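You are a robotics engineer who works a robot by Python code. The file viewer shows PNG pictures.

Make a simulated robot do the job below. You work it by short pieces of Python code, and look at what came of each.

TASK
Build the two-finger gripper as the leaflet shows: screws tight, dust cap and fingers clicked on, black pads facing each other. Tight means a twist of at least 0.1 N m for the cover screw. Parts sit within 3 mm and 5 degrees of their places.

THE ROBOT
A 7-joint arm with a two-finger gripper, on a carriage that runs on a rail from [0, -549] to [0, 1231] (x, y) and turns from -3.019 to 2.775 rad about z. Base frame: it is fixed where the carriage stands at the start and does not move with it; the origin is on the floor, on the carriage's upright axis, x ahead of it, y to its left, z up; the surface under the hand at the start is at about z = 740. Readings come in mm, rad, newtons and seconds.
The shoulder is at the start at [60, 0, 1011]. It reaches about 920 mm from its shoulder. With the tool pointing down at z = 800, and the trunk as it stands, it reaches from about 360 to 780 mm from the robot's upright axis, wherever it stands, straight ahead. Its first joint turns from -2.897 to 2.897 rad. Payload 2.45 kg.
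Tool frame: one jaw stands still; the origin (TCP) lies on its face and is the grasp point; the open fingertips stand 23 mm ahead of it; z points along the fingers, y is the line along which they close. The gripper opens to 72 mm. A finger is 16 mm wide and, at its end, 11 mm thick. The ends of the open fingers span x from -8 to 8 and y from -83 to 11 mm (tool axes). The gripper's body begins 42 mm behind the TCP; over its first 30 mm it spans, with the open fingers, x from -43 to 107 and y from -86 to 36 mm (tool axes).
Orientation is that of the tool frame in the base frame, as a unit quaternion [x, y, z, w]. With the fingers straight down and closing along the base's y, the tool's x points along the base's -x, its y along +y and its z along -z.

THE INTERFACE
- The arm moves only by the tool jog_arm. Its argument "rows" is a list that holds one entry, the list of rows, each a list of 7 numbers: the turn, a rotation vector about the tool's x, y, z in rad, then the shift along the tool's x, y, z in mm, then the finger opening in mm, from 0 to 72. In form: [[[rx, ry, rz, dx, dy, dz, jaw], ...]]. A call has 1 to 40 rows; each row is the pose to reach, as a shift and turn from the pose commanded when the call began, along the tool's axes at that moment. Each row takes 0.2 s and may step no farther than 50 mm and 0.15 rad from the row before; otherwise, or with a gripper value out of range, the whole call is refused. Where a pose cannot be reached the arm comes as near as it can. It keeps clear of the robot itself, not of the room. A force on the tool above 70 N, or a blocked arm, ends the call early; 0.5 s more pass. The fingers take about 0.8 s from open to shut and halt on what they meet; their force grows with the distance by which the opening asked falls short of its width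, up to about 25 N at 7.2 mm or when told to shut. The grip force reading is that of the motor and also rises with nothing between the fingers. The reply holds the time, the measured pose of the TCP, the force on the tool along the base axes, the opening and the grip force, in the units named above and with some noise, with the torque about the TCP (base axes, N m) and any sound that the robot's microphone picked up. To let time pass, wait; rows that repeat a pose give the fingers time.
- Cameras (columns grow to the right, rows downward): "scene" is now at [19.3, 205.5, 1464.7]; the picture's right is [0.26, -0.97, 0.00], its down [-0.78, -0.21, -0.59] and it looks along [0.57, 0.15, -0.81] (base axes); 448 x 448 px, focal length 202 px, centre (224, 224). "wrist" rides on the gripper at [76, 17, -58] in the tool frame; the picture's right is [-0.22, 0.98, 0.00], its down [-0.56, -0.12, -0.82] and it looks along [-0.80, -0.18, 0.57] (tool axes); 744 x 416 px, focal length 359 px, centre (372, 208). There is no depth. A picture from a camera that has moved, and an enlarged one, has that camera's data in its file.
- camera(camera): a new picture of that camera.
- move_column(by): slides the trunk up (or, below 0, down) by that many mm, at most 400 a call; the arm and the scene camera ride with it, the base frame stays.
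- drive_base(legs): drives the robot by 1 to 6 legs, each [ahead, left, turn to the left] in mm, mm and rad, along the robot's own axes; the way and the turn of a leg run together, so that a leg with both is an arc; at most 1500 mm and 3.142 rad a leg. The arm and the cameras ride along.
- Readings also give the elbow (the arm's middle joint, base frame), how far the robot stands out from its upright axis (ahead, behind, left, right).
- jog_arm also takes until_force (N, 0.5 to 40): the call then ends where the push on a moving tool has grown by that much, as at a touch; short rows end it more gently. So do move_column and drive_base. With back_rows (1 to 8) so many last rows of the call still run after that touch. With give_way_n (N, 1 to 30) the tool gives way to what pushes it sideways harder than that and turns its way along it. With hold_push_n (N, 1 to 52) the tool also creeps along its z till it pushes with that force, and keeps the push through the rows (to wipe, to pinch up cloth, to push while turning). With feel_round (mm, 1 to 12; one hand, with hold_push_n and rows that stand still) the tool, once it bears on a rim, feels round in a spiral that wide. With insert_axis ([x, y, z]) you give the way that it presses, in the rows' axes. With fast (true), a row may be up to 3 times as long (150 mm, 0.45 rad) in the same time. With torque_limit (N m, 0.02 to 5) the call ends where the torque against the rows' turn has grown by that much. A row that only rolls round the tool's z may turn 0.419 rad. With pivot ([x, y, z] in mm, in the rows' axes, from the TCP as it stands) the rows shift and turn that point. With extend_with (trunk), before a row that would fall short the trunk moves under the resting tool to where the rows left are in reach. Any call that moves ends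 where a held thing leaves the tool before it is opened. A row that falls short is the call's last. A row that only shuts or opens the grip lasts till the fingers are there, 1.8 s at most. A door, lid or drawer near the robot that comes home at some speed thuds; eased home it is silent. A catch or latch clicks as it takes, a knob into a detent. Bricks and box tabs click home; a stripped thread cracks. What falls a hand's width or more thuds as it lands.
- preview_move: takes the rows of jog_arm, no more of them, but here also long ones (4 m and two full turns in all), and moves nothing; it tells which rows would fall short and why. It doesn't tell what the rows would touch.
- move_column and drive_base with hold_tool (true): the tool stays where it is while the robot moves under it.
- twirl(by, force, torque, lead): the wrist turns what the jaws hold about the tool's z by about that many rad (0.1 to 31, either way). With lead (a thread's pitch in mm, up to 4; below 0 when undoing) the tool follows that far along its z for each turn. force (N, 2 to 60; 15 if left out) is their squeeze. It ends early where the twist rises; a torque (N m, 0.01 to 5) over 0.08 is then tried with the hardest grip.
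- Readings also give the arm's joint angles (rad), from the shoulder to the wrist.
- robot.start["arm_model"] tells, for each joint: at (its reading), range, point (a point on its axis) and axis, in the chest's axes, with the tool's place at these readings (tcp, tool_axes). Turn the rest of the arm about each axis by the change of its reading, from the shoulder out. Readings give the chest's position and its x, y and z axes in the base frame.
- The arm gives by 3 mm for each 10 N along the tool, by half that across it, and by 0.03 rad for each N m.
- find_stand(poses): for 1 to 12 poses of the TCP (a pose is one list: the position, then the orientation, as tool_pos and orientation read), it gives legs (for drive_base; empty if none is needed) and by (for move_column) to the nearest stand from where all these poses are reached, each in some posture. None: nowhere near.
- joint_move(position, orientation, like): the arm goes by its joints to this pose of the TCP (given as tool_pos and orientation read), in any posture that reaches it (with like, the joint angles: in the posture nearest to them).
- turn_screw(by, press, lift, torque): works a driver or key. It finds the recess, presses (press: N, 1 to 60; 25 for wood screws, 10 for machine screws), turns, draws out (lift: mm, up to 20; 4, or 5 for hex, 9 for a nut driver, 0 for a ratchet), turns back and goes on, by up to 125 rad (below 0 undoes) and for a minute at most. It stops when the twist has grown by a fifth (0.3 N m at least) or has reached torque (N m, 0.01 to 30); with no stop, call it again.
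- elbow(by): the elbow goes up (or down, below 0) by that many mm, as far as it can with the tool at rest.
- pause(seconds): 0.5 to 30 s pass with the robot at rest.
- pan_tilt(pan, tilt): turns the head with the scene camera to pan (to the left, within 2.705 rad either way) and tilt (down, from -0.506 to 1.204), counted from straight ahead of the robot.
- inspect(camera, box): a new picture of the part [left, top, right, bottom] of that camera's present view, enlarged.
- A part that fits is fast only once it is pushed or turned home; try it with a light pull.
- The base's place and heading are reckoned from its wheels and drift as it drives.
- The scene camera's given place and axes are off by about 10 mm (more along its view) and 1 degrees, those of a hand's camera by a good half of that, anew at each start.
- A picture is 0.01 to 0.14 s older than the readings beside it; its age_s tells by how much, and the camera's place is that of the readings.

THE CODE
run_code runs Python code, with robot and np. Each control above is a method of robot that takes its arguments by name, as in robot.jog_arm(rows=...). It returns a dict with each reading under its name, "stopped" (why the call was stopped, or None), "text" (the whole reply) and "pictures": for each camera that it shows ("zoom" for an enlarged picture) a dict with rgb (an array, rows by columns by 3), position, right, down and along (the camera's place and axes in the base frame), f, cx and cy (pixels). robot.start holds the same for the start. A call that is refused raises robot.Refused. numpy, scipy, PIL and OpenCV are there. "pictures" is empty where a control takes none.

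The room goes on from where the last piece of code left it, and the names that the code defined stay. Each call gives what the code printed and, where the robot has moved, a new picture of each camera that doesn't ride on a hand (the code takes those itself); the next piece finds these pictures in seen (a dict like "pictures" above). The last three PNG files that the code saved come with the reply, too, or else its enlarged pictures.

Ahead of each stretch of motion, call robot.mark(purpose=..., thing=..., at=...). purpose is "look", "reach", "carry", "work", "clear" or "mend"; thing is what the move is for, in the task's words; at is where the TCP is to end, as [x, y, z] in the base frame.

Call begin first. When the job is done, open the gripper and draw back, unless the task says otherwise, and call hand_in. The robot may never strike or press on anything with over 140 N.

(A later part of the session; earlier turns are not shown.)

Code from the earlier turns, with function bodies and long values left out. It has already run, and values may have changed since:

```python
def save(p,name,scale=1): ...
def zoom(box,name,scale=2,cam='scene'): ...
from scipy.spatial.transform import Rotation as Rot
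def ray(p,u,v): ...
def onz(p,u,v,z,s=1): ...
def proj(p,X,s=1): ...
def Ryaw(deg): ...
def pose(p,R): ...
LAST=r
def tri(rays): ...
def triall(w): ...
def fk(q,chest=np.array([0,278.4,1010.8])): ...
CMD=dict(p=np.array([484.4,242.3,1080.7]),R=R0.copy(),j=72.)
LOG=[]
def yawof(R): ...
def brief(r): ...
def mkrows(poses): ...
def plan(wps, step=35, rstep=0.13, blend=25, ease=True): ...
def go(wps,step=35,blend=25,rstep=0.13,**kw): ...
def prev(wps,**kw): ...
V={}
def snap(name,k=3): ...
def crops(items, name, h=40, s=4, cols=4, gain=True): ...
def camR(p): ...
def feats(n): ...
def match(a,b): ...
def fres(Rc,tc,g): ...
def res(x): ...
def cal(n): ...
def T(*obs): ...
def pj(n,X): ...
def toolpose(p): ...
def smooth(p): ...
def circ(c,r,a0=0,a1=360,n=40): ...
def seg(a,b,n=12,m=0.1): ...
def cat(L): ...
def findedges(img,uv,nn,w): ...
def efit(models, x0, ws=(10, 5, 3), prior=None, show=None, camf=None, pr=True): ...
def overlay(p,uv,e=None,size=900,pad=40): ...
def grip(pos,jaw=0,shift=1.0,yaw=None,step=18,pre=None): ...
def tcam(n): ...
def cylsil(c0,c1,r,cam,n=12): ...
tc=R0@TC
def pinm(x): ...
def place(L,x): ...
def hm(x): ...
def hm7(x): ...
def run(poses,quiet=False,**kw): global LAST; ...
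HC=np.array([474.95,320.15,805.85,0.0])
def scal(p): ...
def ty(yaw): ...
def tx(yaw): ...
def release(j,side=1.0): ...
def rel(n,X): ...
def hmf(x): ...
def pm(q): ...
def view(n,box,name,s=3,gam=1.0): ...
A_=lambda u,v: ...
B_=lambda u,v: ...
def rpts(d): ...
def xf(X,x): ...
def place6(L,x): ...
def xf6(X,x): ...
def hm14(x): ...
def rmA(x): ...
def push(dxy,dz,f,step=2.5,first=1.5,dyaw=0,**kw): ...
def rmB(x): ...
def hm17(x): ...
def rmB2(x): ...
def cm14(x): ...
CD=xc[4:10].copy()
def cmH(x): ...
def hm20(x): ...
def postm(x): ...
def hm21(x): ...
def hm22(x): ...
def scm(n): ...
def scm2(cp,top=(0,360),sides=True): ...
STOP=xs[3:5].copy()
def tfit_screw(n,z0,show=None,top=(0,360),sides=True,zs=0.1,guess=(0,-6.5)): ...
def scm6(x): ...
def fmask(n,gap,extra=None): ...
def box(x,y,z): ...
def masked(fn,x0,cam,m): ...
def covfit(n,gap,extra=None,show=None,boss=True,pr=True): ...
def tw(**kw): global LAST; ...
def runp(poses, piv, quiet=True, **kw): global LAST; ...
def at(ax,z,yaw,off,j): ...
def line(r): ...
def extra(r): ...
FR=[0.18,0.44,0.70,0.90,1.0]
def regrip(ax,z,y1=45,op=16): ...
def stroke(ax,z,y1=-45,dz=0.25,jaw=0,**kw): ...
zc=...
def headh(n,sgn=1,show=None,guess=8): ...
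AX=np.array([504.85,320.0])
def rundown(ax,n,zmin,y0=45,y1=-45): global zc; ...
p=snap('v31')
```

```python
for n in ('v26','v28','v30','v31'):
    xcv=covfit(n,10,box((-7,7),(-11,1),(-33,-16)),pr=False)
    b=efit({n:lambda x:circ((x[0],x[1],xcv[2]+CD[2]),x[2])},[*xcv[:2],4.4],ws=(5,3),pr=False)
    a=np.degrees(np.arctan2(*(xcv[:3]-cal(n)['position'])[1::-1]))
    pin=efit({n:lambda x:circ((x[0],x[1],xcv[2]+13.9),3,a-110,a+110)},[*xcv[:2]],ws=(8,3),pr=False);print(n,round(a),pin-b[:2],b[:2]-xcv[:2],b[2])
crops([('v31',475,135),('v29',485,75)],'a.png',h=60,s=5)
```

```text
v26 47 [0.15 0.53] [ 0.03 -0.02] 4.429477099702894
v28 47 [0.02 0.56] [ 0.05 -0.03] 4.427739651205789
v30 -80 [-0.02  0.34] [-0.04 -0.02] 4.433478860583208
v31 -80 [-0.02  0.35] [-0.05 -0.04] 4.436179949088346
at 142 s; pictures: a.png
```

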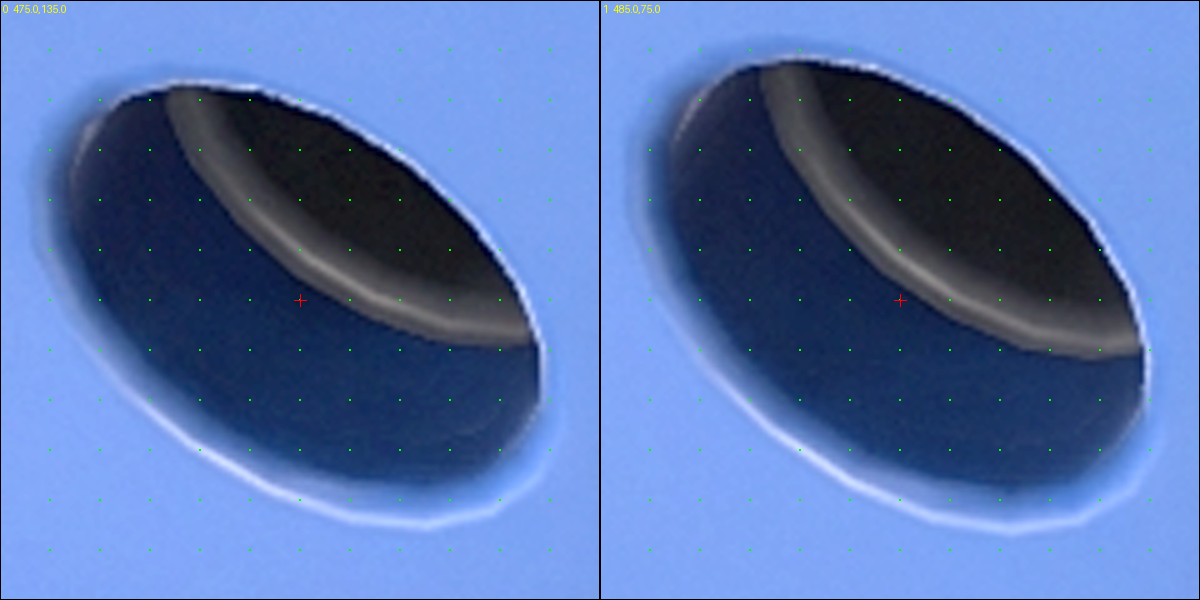

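```python
p0=CMD['p'].copy();S2=np.array([655.5,78.3,0.]);tg=S2+ty(25)*6.9
robot.mark(purpose='clear',thing='first cover screw',at=list(p0+[0,0,28]))
r=run([(p0,CMD['R'],17)],quiet=True)
robot.mark(purpose='reach',thing='second cover screw',at=list(tg+[0,0,773]))
r=go([(p0+ty(-45)*2+[0,0,3],None,None),(p0+ty(-45)*4+[0,0,30],None,None),(tg+[-16,26,850],25,20),(tg+[0,0,784],25,None)],blend=22)
p=snap('v32');save(p,'a.png',2/3)
P=toolpose(V['v32'])[0]
def standing(n,show=None):
    g=rel(n,[S2[0],S2[1],755.2])
    a=efit({n:lambda x:circ((x[0],x[1],g[2]),STOP[0]*1.01)},g[:2],camf=tcam,ws=(16,8,4,2),show=show);return np.r_[a,g[2]]
print(standing('v32','b.png'))
```

```text
t 145.8 pos [652.   85.3 784. ] cmd [652.58  84.55 784.  ] fk [652.92  84.39 783.95] yaw 24.82 tilt [0. 0.] F [-0.7, 0.5, 0.2] M [-0.01, -0.01, 0.0] gap 20.3 0.1 q [0.377, 1.066, 0.112, 1.321, -0.379, 0.888, -0.885] trunk -494.0
   >> joints allow a turn about the tool's z of: [5.061, -2.443]
fit [ 0.49 -9.  ] sd [0.04 0.04] med|res| 0.30 n 39
[  0.49  -9.   -28.79]
at 146 s; pictures: scene, a.png, b.png
```

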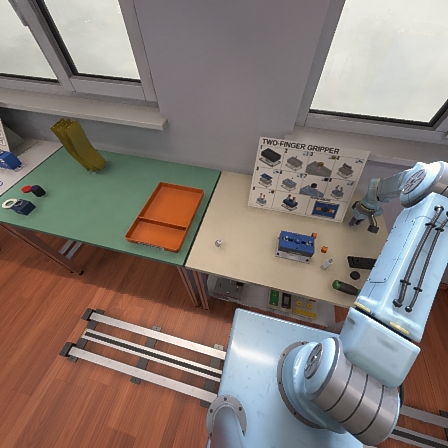

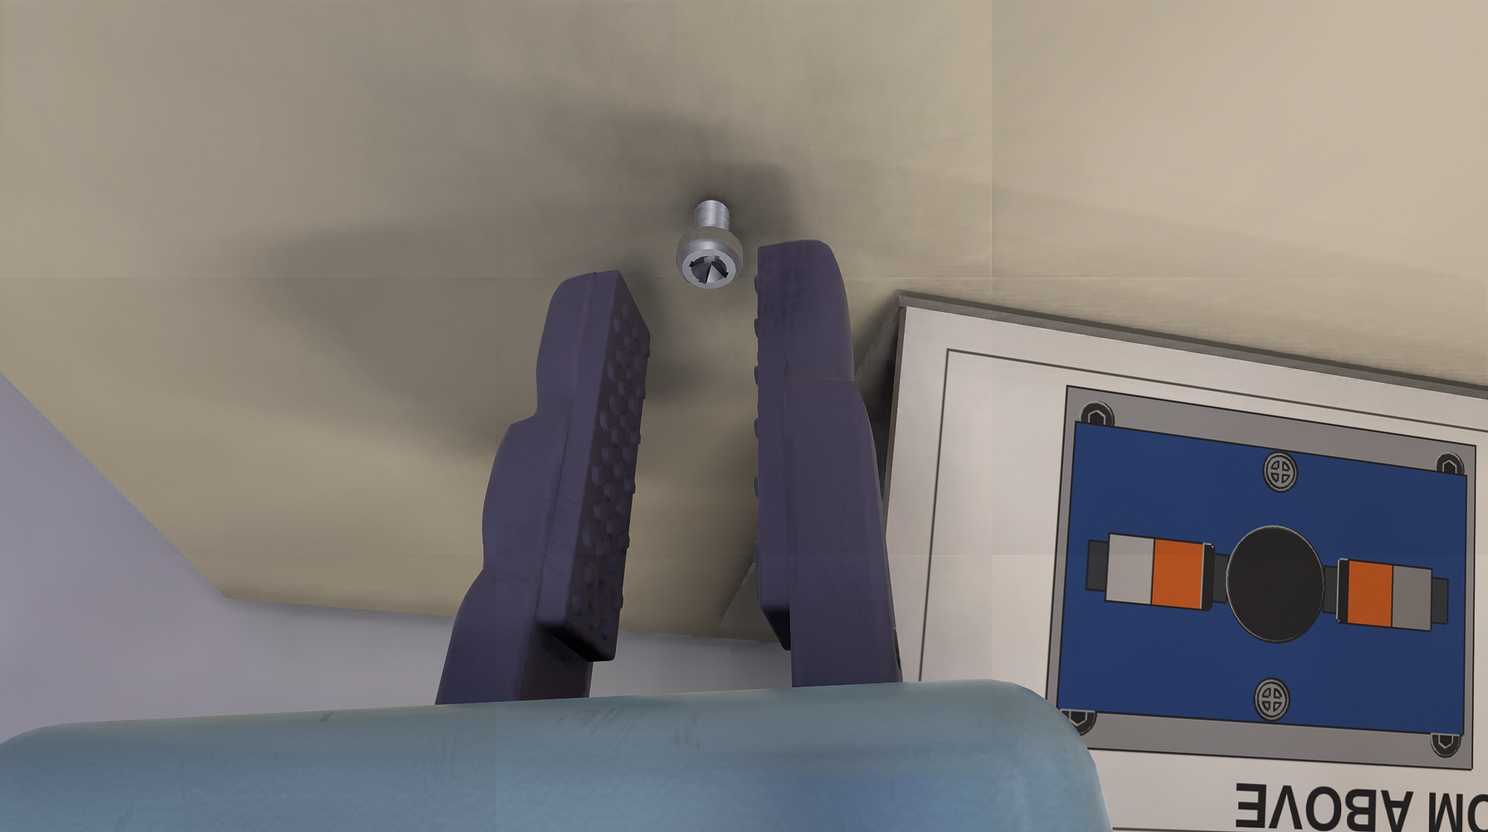

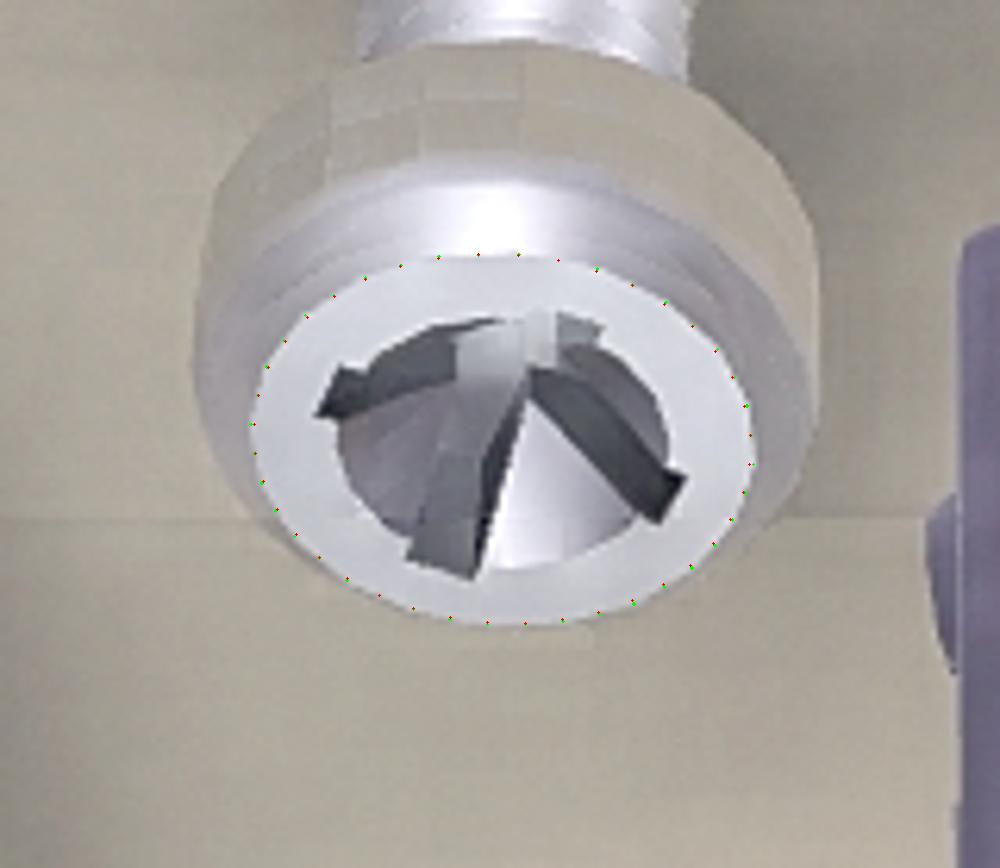

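```python
tg=CMD['p']+ty(25)*-2.0;tg[2]=773.3;q=tg+ty(25)*-1.15;R=CMD['R']
r=run(plan([(tg,None,None)],step=8)+[(q,R,16),(q,R,0)])
p=snap('v33');save(p,'a.png',2/3)
xs=tfit_screw('v33',-32.6,top=(130,400),sides=False,zs=0.5,guess=(0,-4.8))
if 8.5<r['finger_gap']<11:
    H2=HC[:3]*[1,1,0]+[-30.1,-0.2,0];th=H2+ty(45)*4.7;p0=CMD['p'].copy()
    robot.mark(purpose='carry',thing='second cover screw',at=list(th+[0,0,838]))
    r=go([(p0*[1,1,0]+[-3,0,825],None,None),(p0*[1,1,0]+[-70,60,878],32,None),(th+[0,-20,878],45,None),(th+[0,0,846.5],45,None)],blend=28,step=42)
    p=snap('v34');save(p,'b.png',2/3)
    xs=efit({'v34':scm6},[xs[0],xs[1],xs[2]+15,0,0],camf=tcam,ws=(4,2,2),prior=[2,2,.3,4,3],show='c.png');tip=xf6([(0,0,-14.55)],[*xs[:3],0,*xs[3:]])[0];print('tip',tip,tc+(tip-tc)*1.009)
    xcv=covfit('v34',10,box((-7,7),(-11,1),(-33,-16)));hole=rel('v34',xf(np.array([-30,0,CD[0]]),xcv));print(hole)
```

```text
t 147.3 pos [653.1  84.  772.6] cmd [653.92  81.7  773.3 ] fk [654.37  82.02 773.36] yaw 25.41 tilt [-0.11 -0.03] F [0.6, -0.2, -0.2] M [-0.03, -0.01, 0.01] gap 9.6 25.1 q [0.38, 1.089, 0.113, 1.306, -0.38, 0.878, -0.892] trunk -494.0
   >> joints allow a turn about the tool's z of: [5.061, -2.443]
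fit [ -1.05  -4.59 -31.86] sd [0.25 0.07 0.26] med|res| 0.26 n 84
t 150.2 pos [441.4 323.8 847.9] cmd [441.53 323.27 846.5 ] fk [441.09 323.59 847.27] yaw 44.92 tilt [ 0.19 -0.17] F [0.1, 0.4, 0.3] M [0.01, -0.03, -0.01] gap 9.6 24.4 q [-0.014, 0.585, 0.129, 2.274, -0.337, 0.337, -0.506] trunk -494.0
   >> joints allow a turn about the tool's z of: [6.283, -3.142]
fit [ -1.06  -4.62 -16.83   0.4    0.12] sd [0.19 0.06 0.2  0.22 0.22] med|res| 0.13 n 95
tip [ -1.09  -4.52 -31.38] [ -0.4   -4.69 -32.19]
fit [474.89 319.7  806.2    0.07] sd [0.05 0.02 0.05 0.03] med|res| 0.23 n 100
[ -0.12  -5.64 -36.78]
at 150 s; pictures: scene, a.png, b.png, c.png
```

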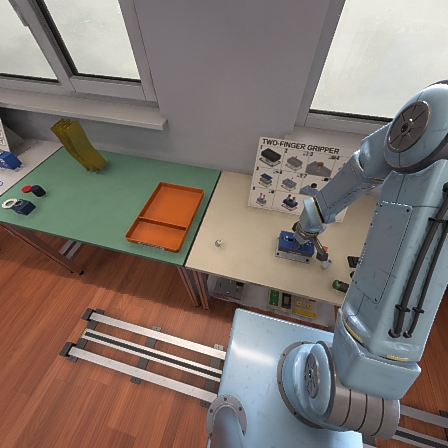

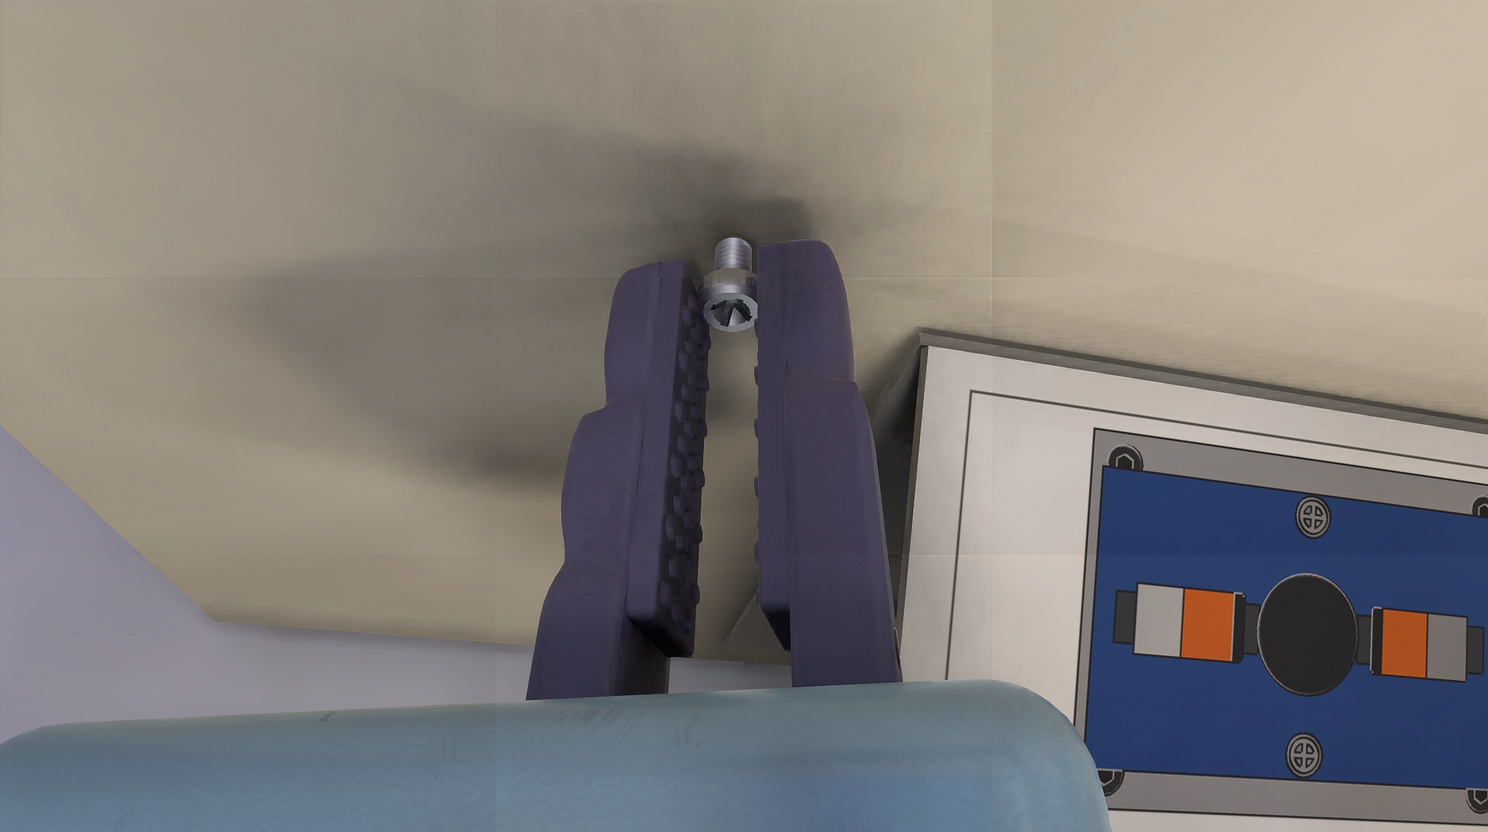

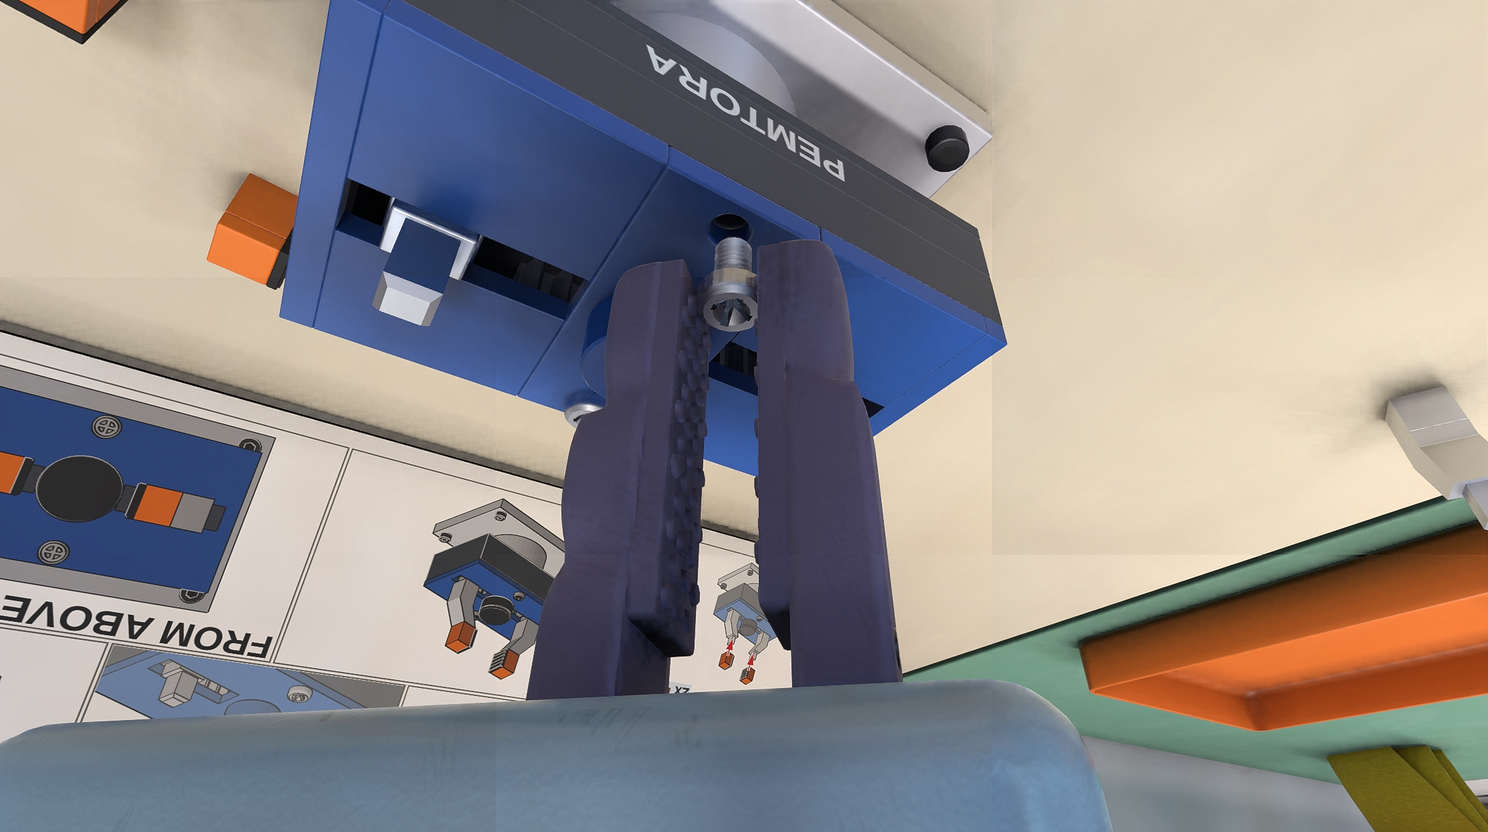

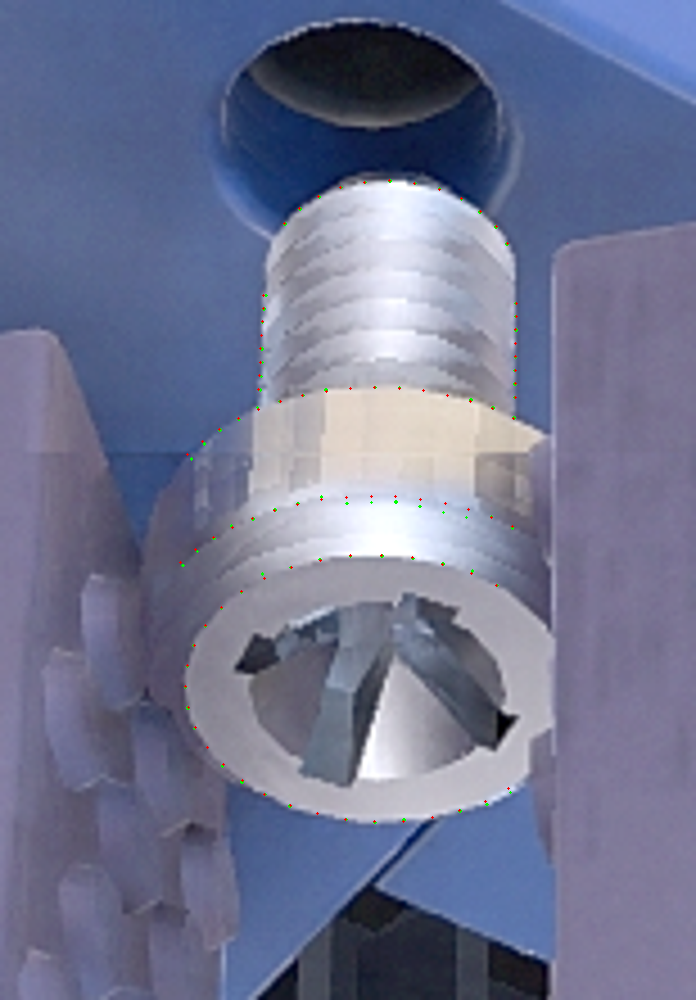

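```python
d=tx(45)*0.25+ty(45)*-0.85
r=push(d,13.5,2.5,step=1.5,first=1.5)
p=snap('v35');save(p,'a.png',2/3)
headh('v35',-1,show='b.png',guess=9.4+CMD['p'][2]-838.4)
```

```text
t 152.2 pos [441.9 324.1 838.7] cmd [442.3  322.85 833.  ] fk [441.35 323.32 837.9 ] yaw 44.92 tilt [ 0.15 -0.06] F [0.0, 0.4, -0.1] M [0.01, 0.04, 0.03] gap 9.6 24.8 q [-0.021, 0.609, 0.119, 2.274, -0.337, 0.309, -0.494] trunk -494.0
   >> joints allow a turn about the tool's z of: [6.283, -3.142]
   >> stopped in row 7: the force on the tool changed by as much as was asked; the commanded pose now lies on the row's line, as far along as the tool got
resync [442.3  322.85 838.17]
cover [474.85 319.99 806.27   0.07] hole [ -0.25  -5.01 -27.24] head y -4.81, top over cover 9.51, fingertips over cover 4.24
at 152 s; pictures: scene, a.png, b.png
```

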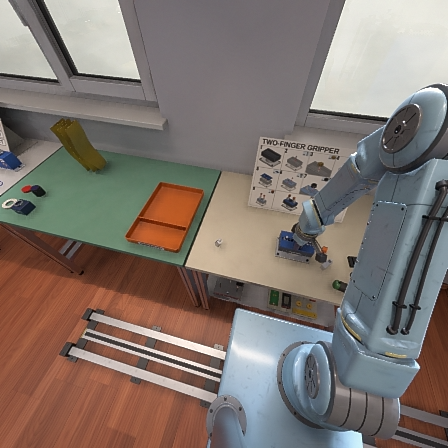

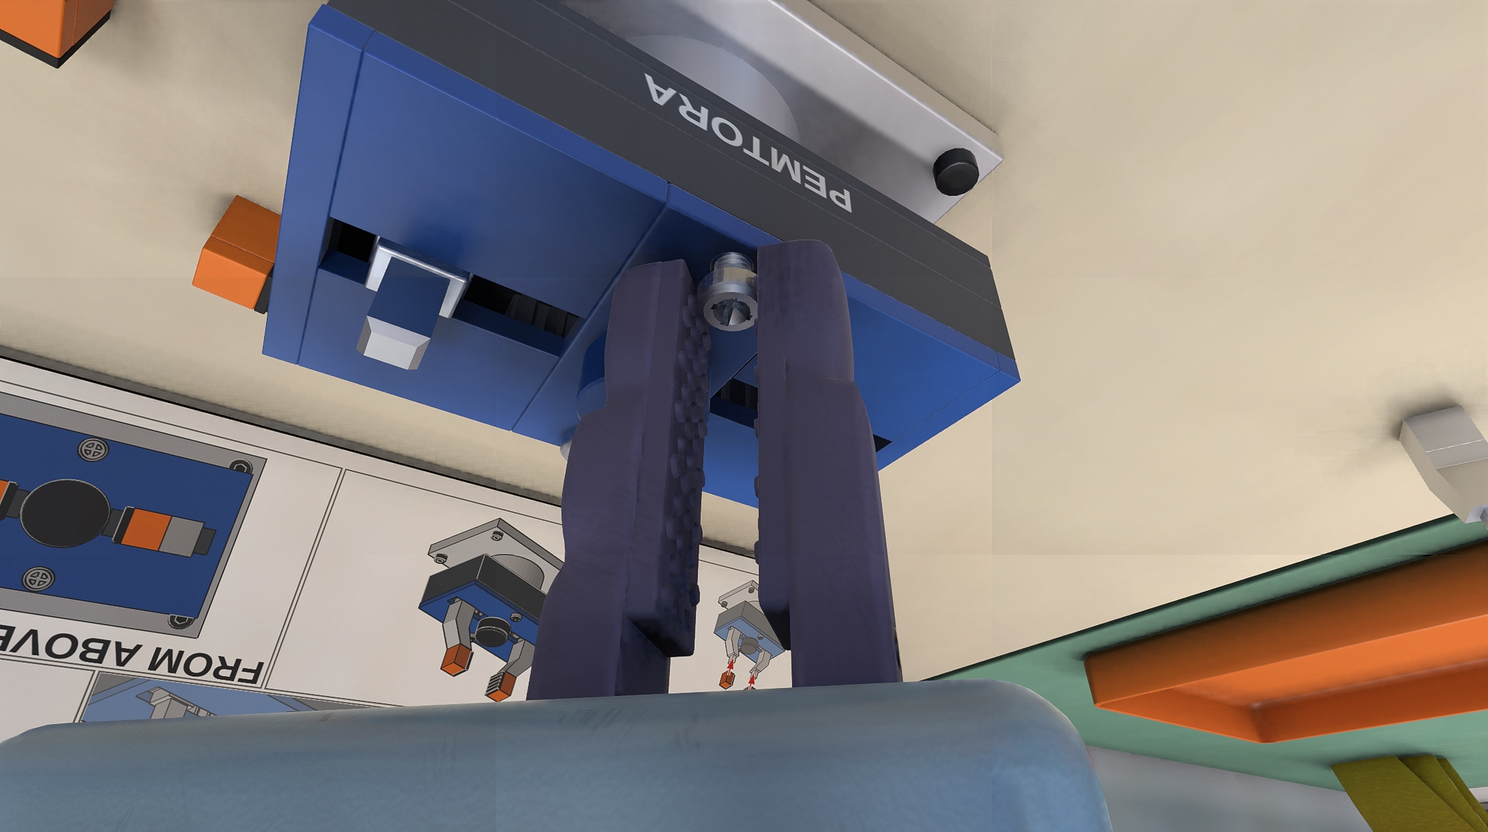

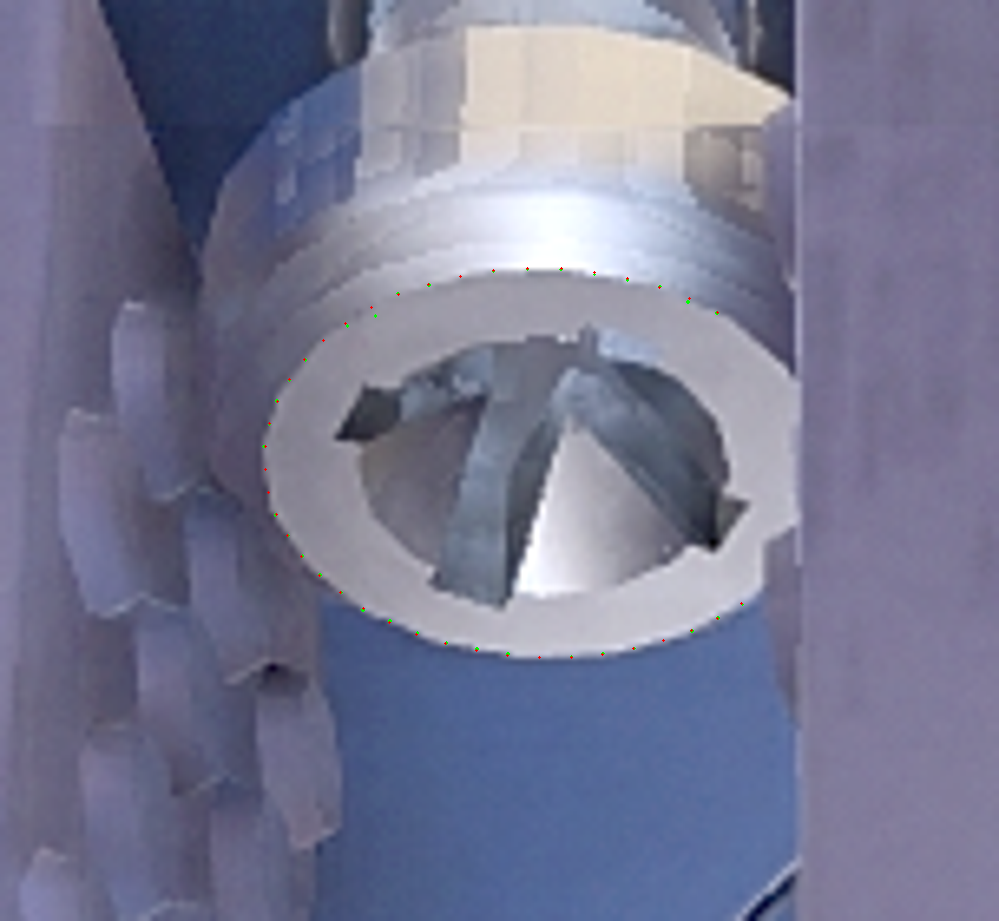

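```python
robot.mark(purpose='work',thing='second cover screw',at=[445,325,834])
AX2=np.array([445.1,319.9]);zc=838.1
b=stroke(AX2,zc,dz=0.6);zc-=0.6;print(line(b),extra(b))
rundown(AX2,3,834.5)
p=snap('v36');save(p,'a.png',2/3);hh,hole=headh('v36',-1,show='b.png',guess=8.2)
```

```text
t153.5 z838.0 F[0.5, 2.8, 0.0] Mz-0.02 gap9.6 []
0 t155.6 z837.5 F[-0.1, 1.1, -0.4] Mz-0.02 gap15.8 | t157.4 z837.3 F[1.0, 1.7, -0.4] Mz0.03 gap9.5 [] []
1 t159.4 z837.1 F[-0.1, -0.1, -0.3] Mz0.02 gap15.8 | t161.2 z836.0 F[1.1, -0.8, 0.1] Mz-0.01 gap9.6 [] []
2 t163.4 z836.8 F[0.5, -0.4, -0.4] Mz0.01 gap15.9 | t165.4 z836.4 F[-1.7, 1.6, 0.2] Mz-0.04 gap9.4 [] []
cover [474.82 320.58 806.17  -0.22] hole [ -0.3   -4.77 -25.54] head y -4.78, top over cover 8.41, fingertips over cover 2.54
at 165 s; pictures: scene, a.png, b.png
```

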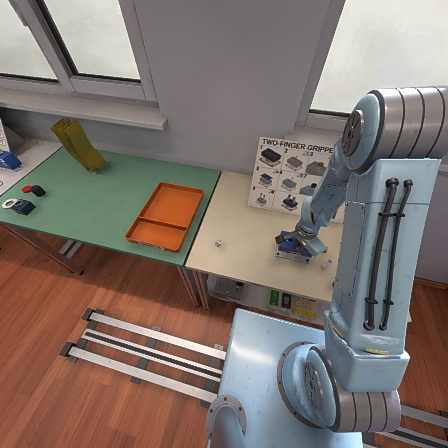

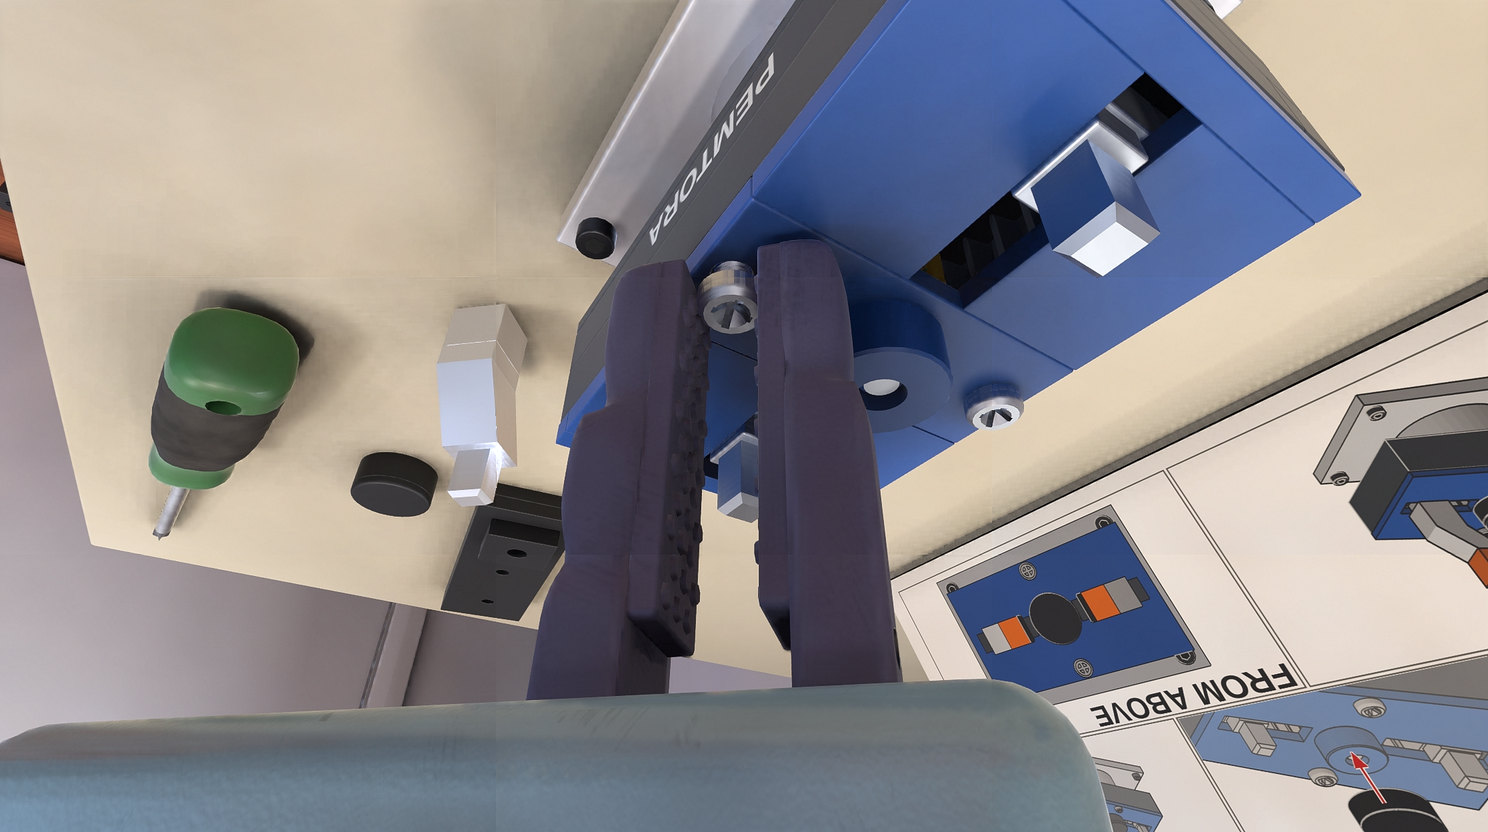

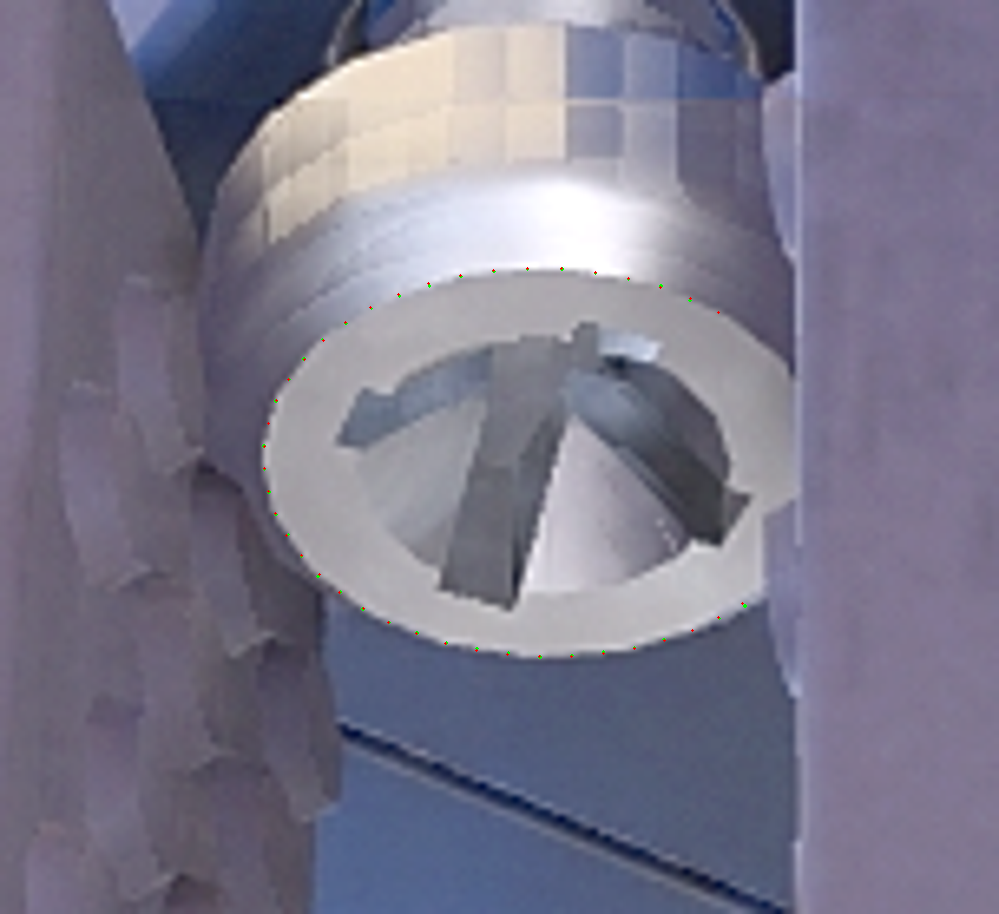

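```python
AX2=np.array([445.1,320.1])
rundown(AX2,16,834.8)
p=snap('v37');save(p,'a.png',2/3);hh,hole=headh('v37',-1,show='b.png',guess=4.4)
```

```text
0 t167.6 z835.7 F[-0.2, 0.0, -0.9] Mz0.00 gap15.5 | t169.4 z837.5 F[1.2, -1.2, 0.0] Mz0.01 gap9.4 [] []
1 t171.6 z836.8 F[-0.4, -0.1, -0.1] Mz0.01 gap15.8 | t173.6 z836.2 F[0.6, -0.9, -0.4] Mz0.02 gap9.6 [] []
2 t175.6 z836.1 F[0.3, -0.3, 0.6] Mz0.03 gap15.3 | t177.7 z835.7 F[0.7, -0.2, 0.1] Mz-0.03 gap9.7 [] []
3 t179.7 z836.5 F[-0.6, 0.3, 0.6] Mz-0.01 gap15.8 | t181.5 z836.1 F[1.3, -1.7, -0.1] Mz0.00 gap9.6 [] []
4 t183.6 z836.4 F[-0.9, -0.3, 1.3] Mz0.00 gap15.4 | t185.6 z836.3 F[0.8, 0.5, 0.3] Mz-0.02 gap9.6 [] []
5 t187.7 z836.0 F[0.5, 0.8, 0.8] Mz-0.05 gap15.8 | t189.6 z834.7 F[0.8, -1.2, 2.4] Mz0.03 gap10.0 [] []
6 t191.7 z835.6 F[0.1, -0.2, 0.3] Mz0.03 gap15.9 | t193.5 z835.3 F[1.4, -1.6, 2.4] Mz-0.02 gap9.7 [] []
7 t195.5 z835.3 F[0.3, 0.0, 0.4] Mz0.00 gap15.6 | t197.6 z835.8 F[0.5, -0.2, 0.0] Mz-0.01 gap9.7 [] []
8 t199.7 z834.9 F[0.4, 0.6, 0.7] Mz-0.03 gap15.6 | t201.8 z835.2 F[0.9, -0.2, 0.0] Mz0.01 gap9.5 [] []
9 t203.8 z834.5 F[-1.3, 0.0, -0.2] Mz0.01 gap15.4 | t206.0 z835.8 F[-3.0, -1.8, -1.5] Mz0.02 gap9.8 [] []
10 t208.1 z834.9 F[0.3, -0.3, 0.0] Mz0.04 gap15.6 | t210.2 z835.8 F[0.5, 0.6, 1.1] Mz-0.02 gap9.6 [] []
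11 t212.2 z835.1 F[0.3, -0.5, -0.7] Mz-0.01 gap15.7 | t214.0 z834.8 F[-1.8, 0.3, -0.3] Mz0.01 gap9.5 [] []
12 t216.1 z835.3 F[-0.2, 0.6, -0.3] Mz-0.03 gap15.4 | t217.9 z834.2 F[1.8, 0.7, -0.5] Mz0.04 gap9.9 [] []
13 t220.0 z835.4 F[-0.1, -0.2, 0.3] Mz0.02 gap15.7 | t221.9 z835.5 F[1.5, 1.0, -0.7] Mz-0.01 gap9.6 [] []
14 t223.9 z836.5 F[-0.4, 0.3, -0.4] Mz-0.02 gap15.4 | t226.0 z834.7 F[0.1, -0.8, 0.2] Mz-0.02 gap9.2 [] []
15 t228.0 z834.6 F[-0.7, -0.4, -0.1] Mz-0.03 gap16.0 | t229.8 z836.5 F[-2.9, 0.0, 0.3] Mz0.04 gap9.1 [] []
cover [475.   320.71 806.82  -0.19] hole [ -0.3   -4.52 -24.01] head y -4.49, top over cover 4.45, fingertips over cover 1.01
at 230 s; pictures: scene, a.png, b.png
```

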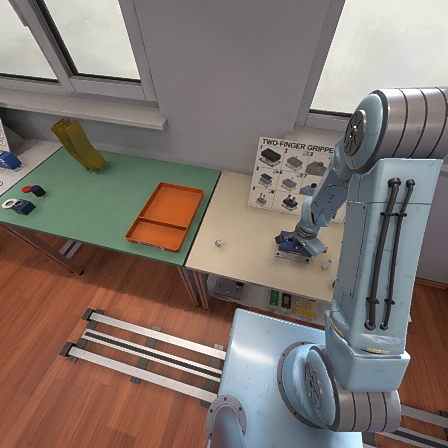

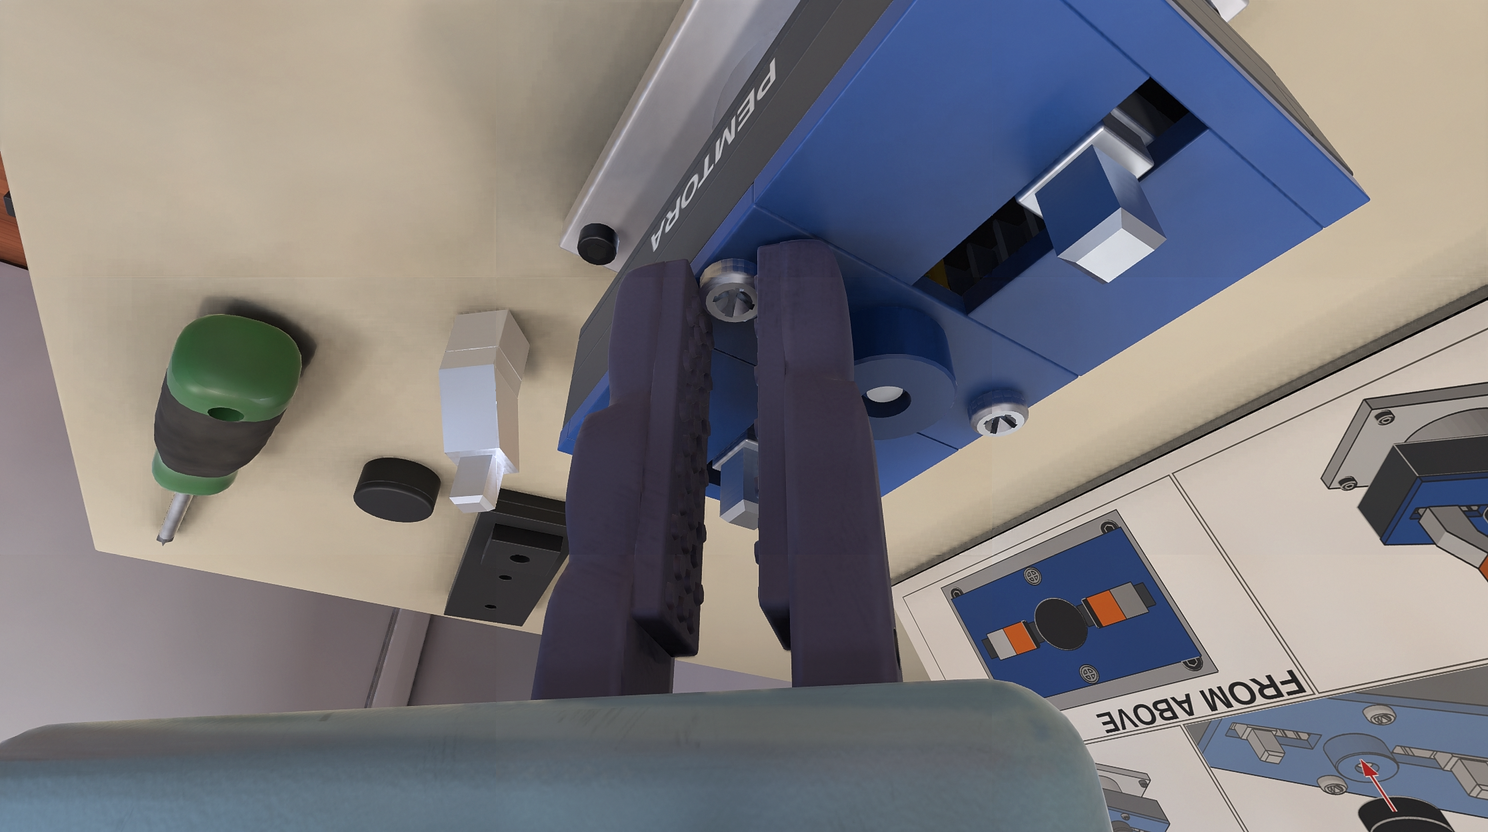

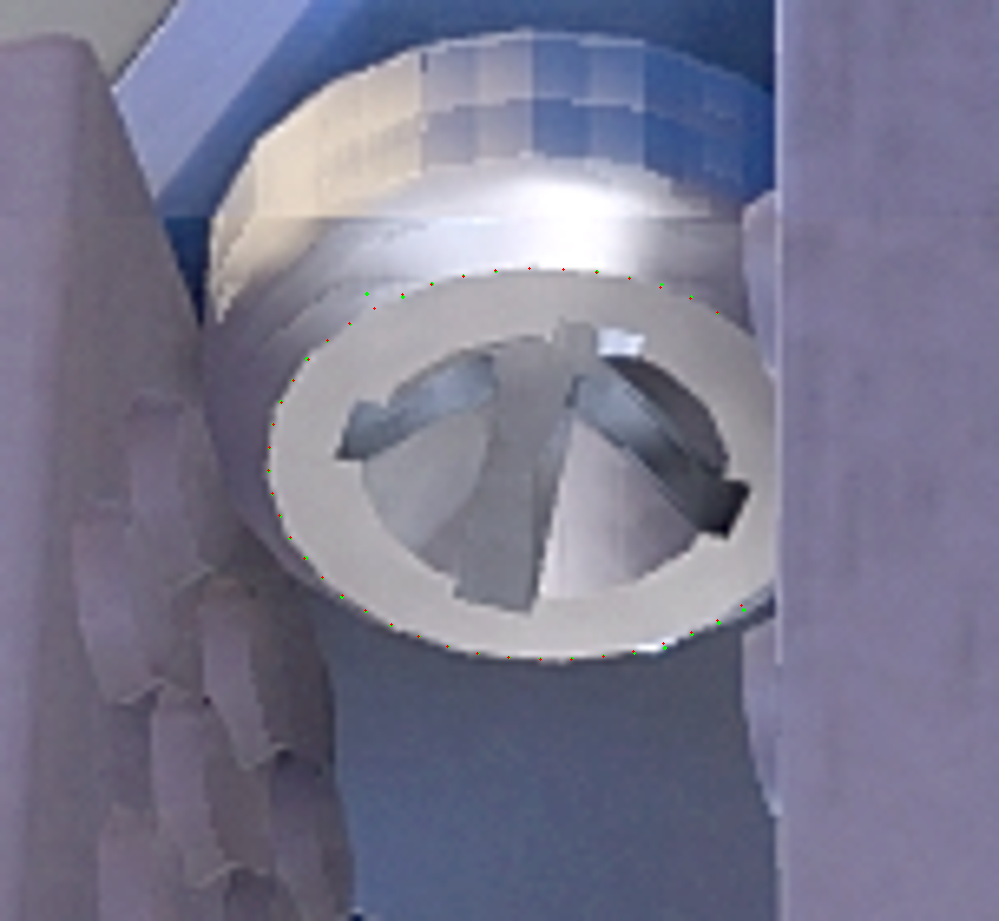

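```python
def maxis(r):
    R=Rot.from_quat(r['orientation']).as_matrix();return r['moment'][2]+np.cross(R[:,1]*0.0047,r['force'])[2]
def tighten(ax,z,lim=0.25,y1=-45):
    y0=yawof(CMD['R']);n=int(np.ceil(abs(y1-y0)/8.4))
    r=runp([(CMD['p'].copy(),CMD['R'],0)]+[at(ax,z,y0+(y1-y0)*i/n,4.8,0) for i in range(1,n+1)],(0,-4.8,0),torque_limit=lim)
    yw=yawof(Rot.from_quat(r['orientation']).as_matrix())
    if r['stopped']: CMD['p'],CMD['R'],CMD['j']=at(ax,z,yw,4.8,0)
    print(line(r),'yaw %.1f M axis %.3f'%(yw,maxis(r)),extra(r));return r
zc=834.4
for i in range(4):
    a=regrip(AX2,zc);print(line(a))
    b=tighten(AX2,zc)
    if b['stopped'] or maxis(b)>0.07: break
p=snap('v38');save(p,'a.png',2/3);hh,hole=headh('v38',-1,show='b.png',guess=4.0)
```

```text
t231.7 z834.3 F[-0.4, -0.4, -0.6] Mz0.01 gap15.9
t235.2 z834.9 F[0.3, 0.4, 0.2] Mz0.11 gap9.5 yaw -45.2 M axis 0.110 []
cover [474.9  320.7  806.61  -0.28] hole [ -0.65  -4.81 -23.26] head y -4.78, top over cover 4.42, fingertips over cover 0.26
at 235 s; pictures: scene, a.png, b.png
```

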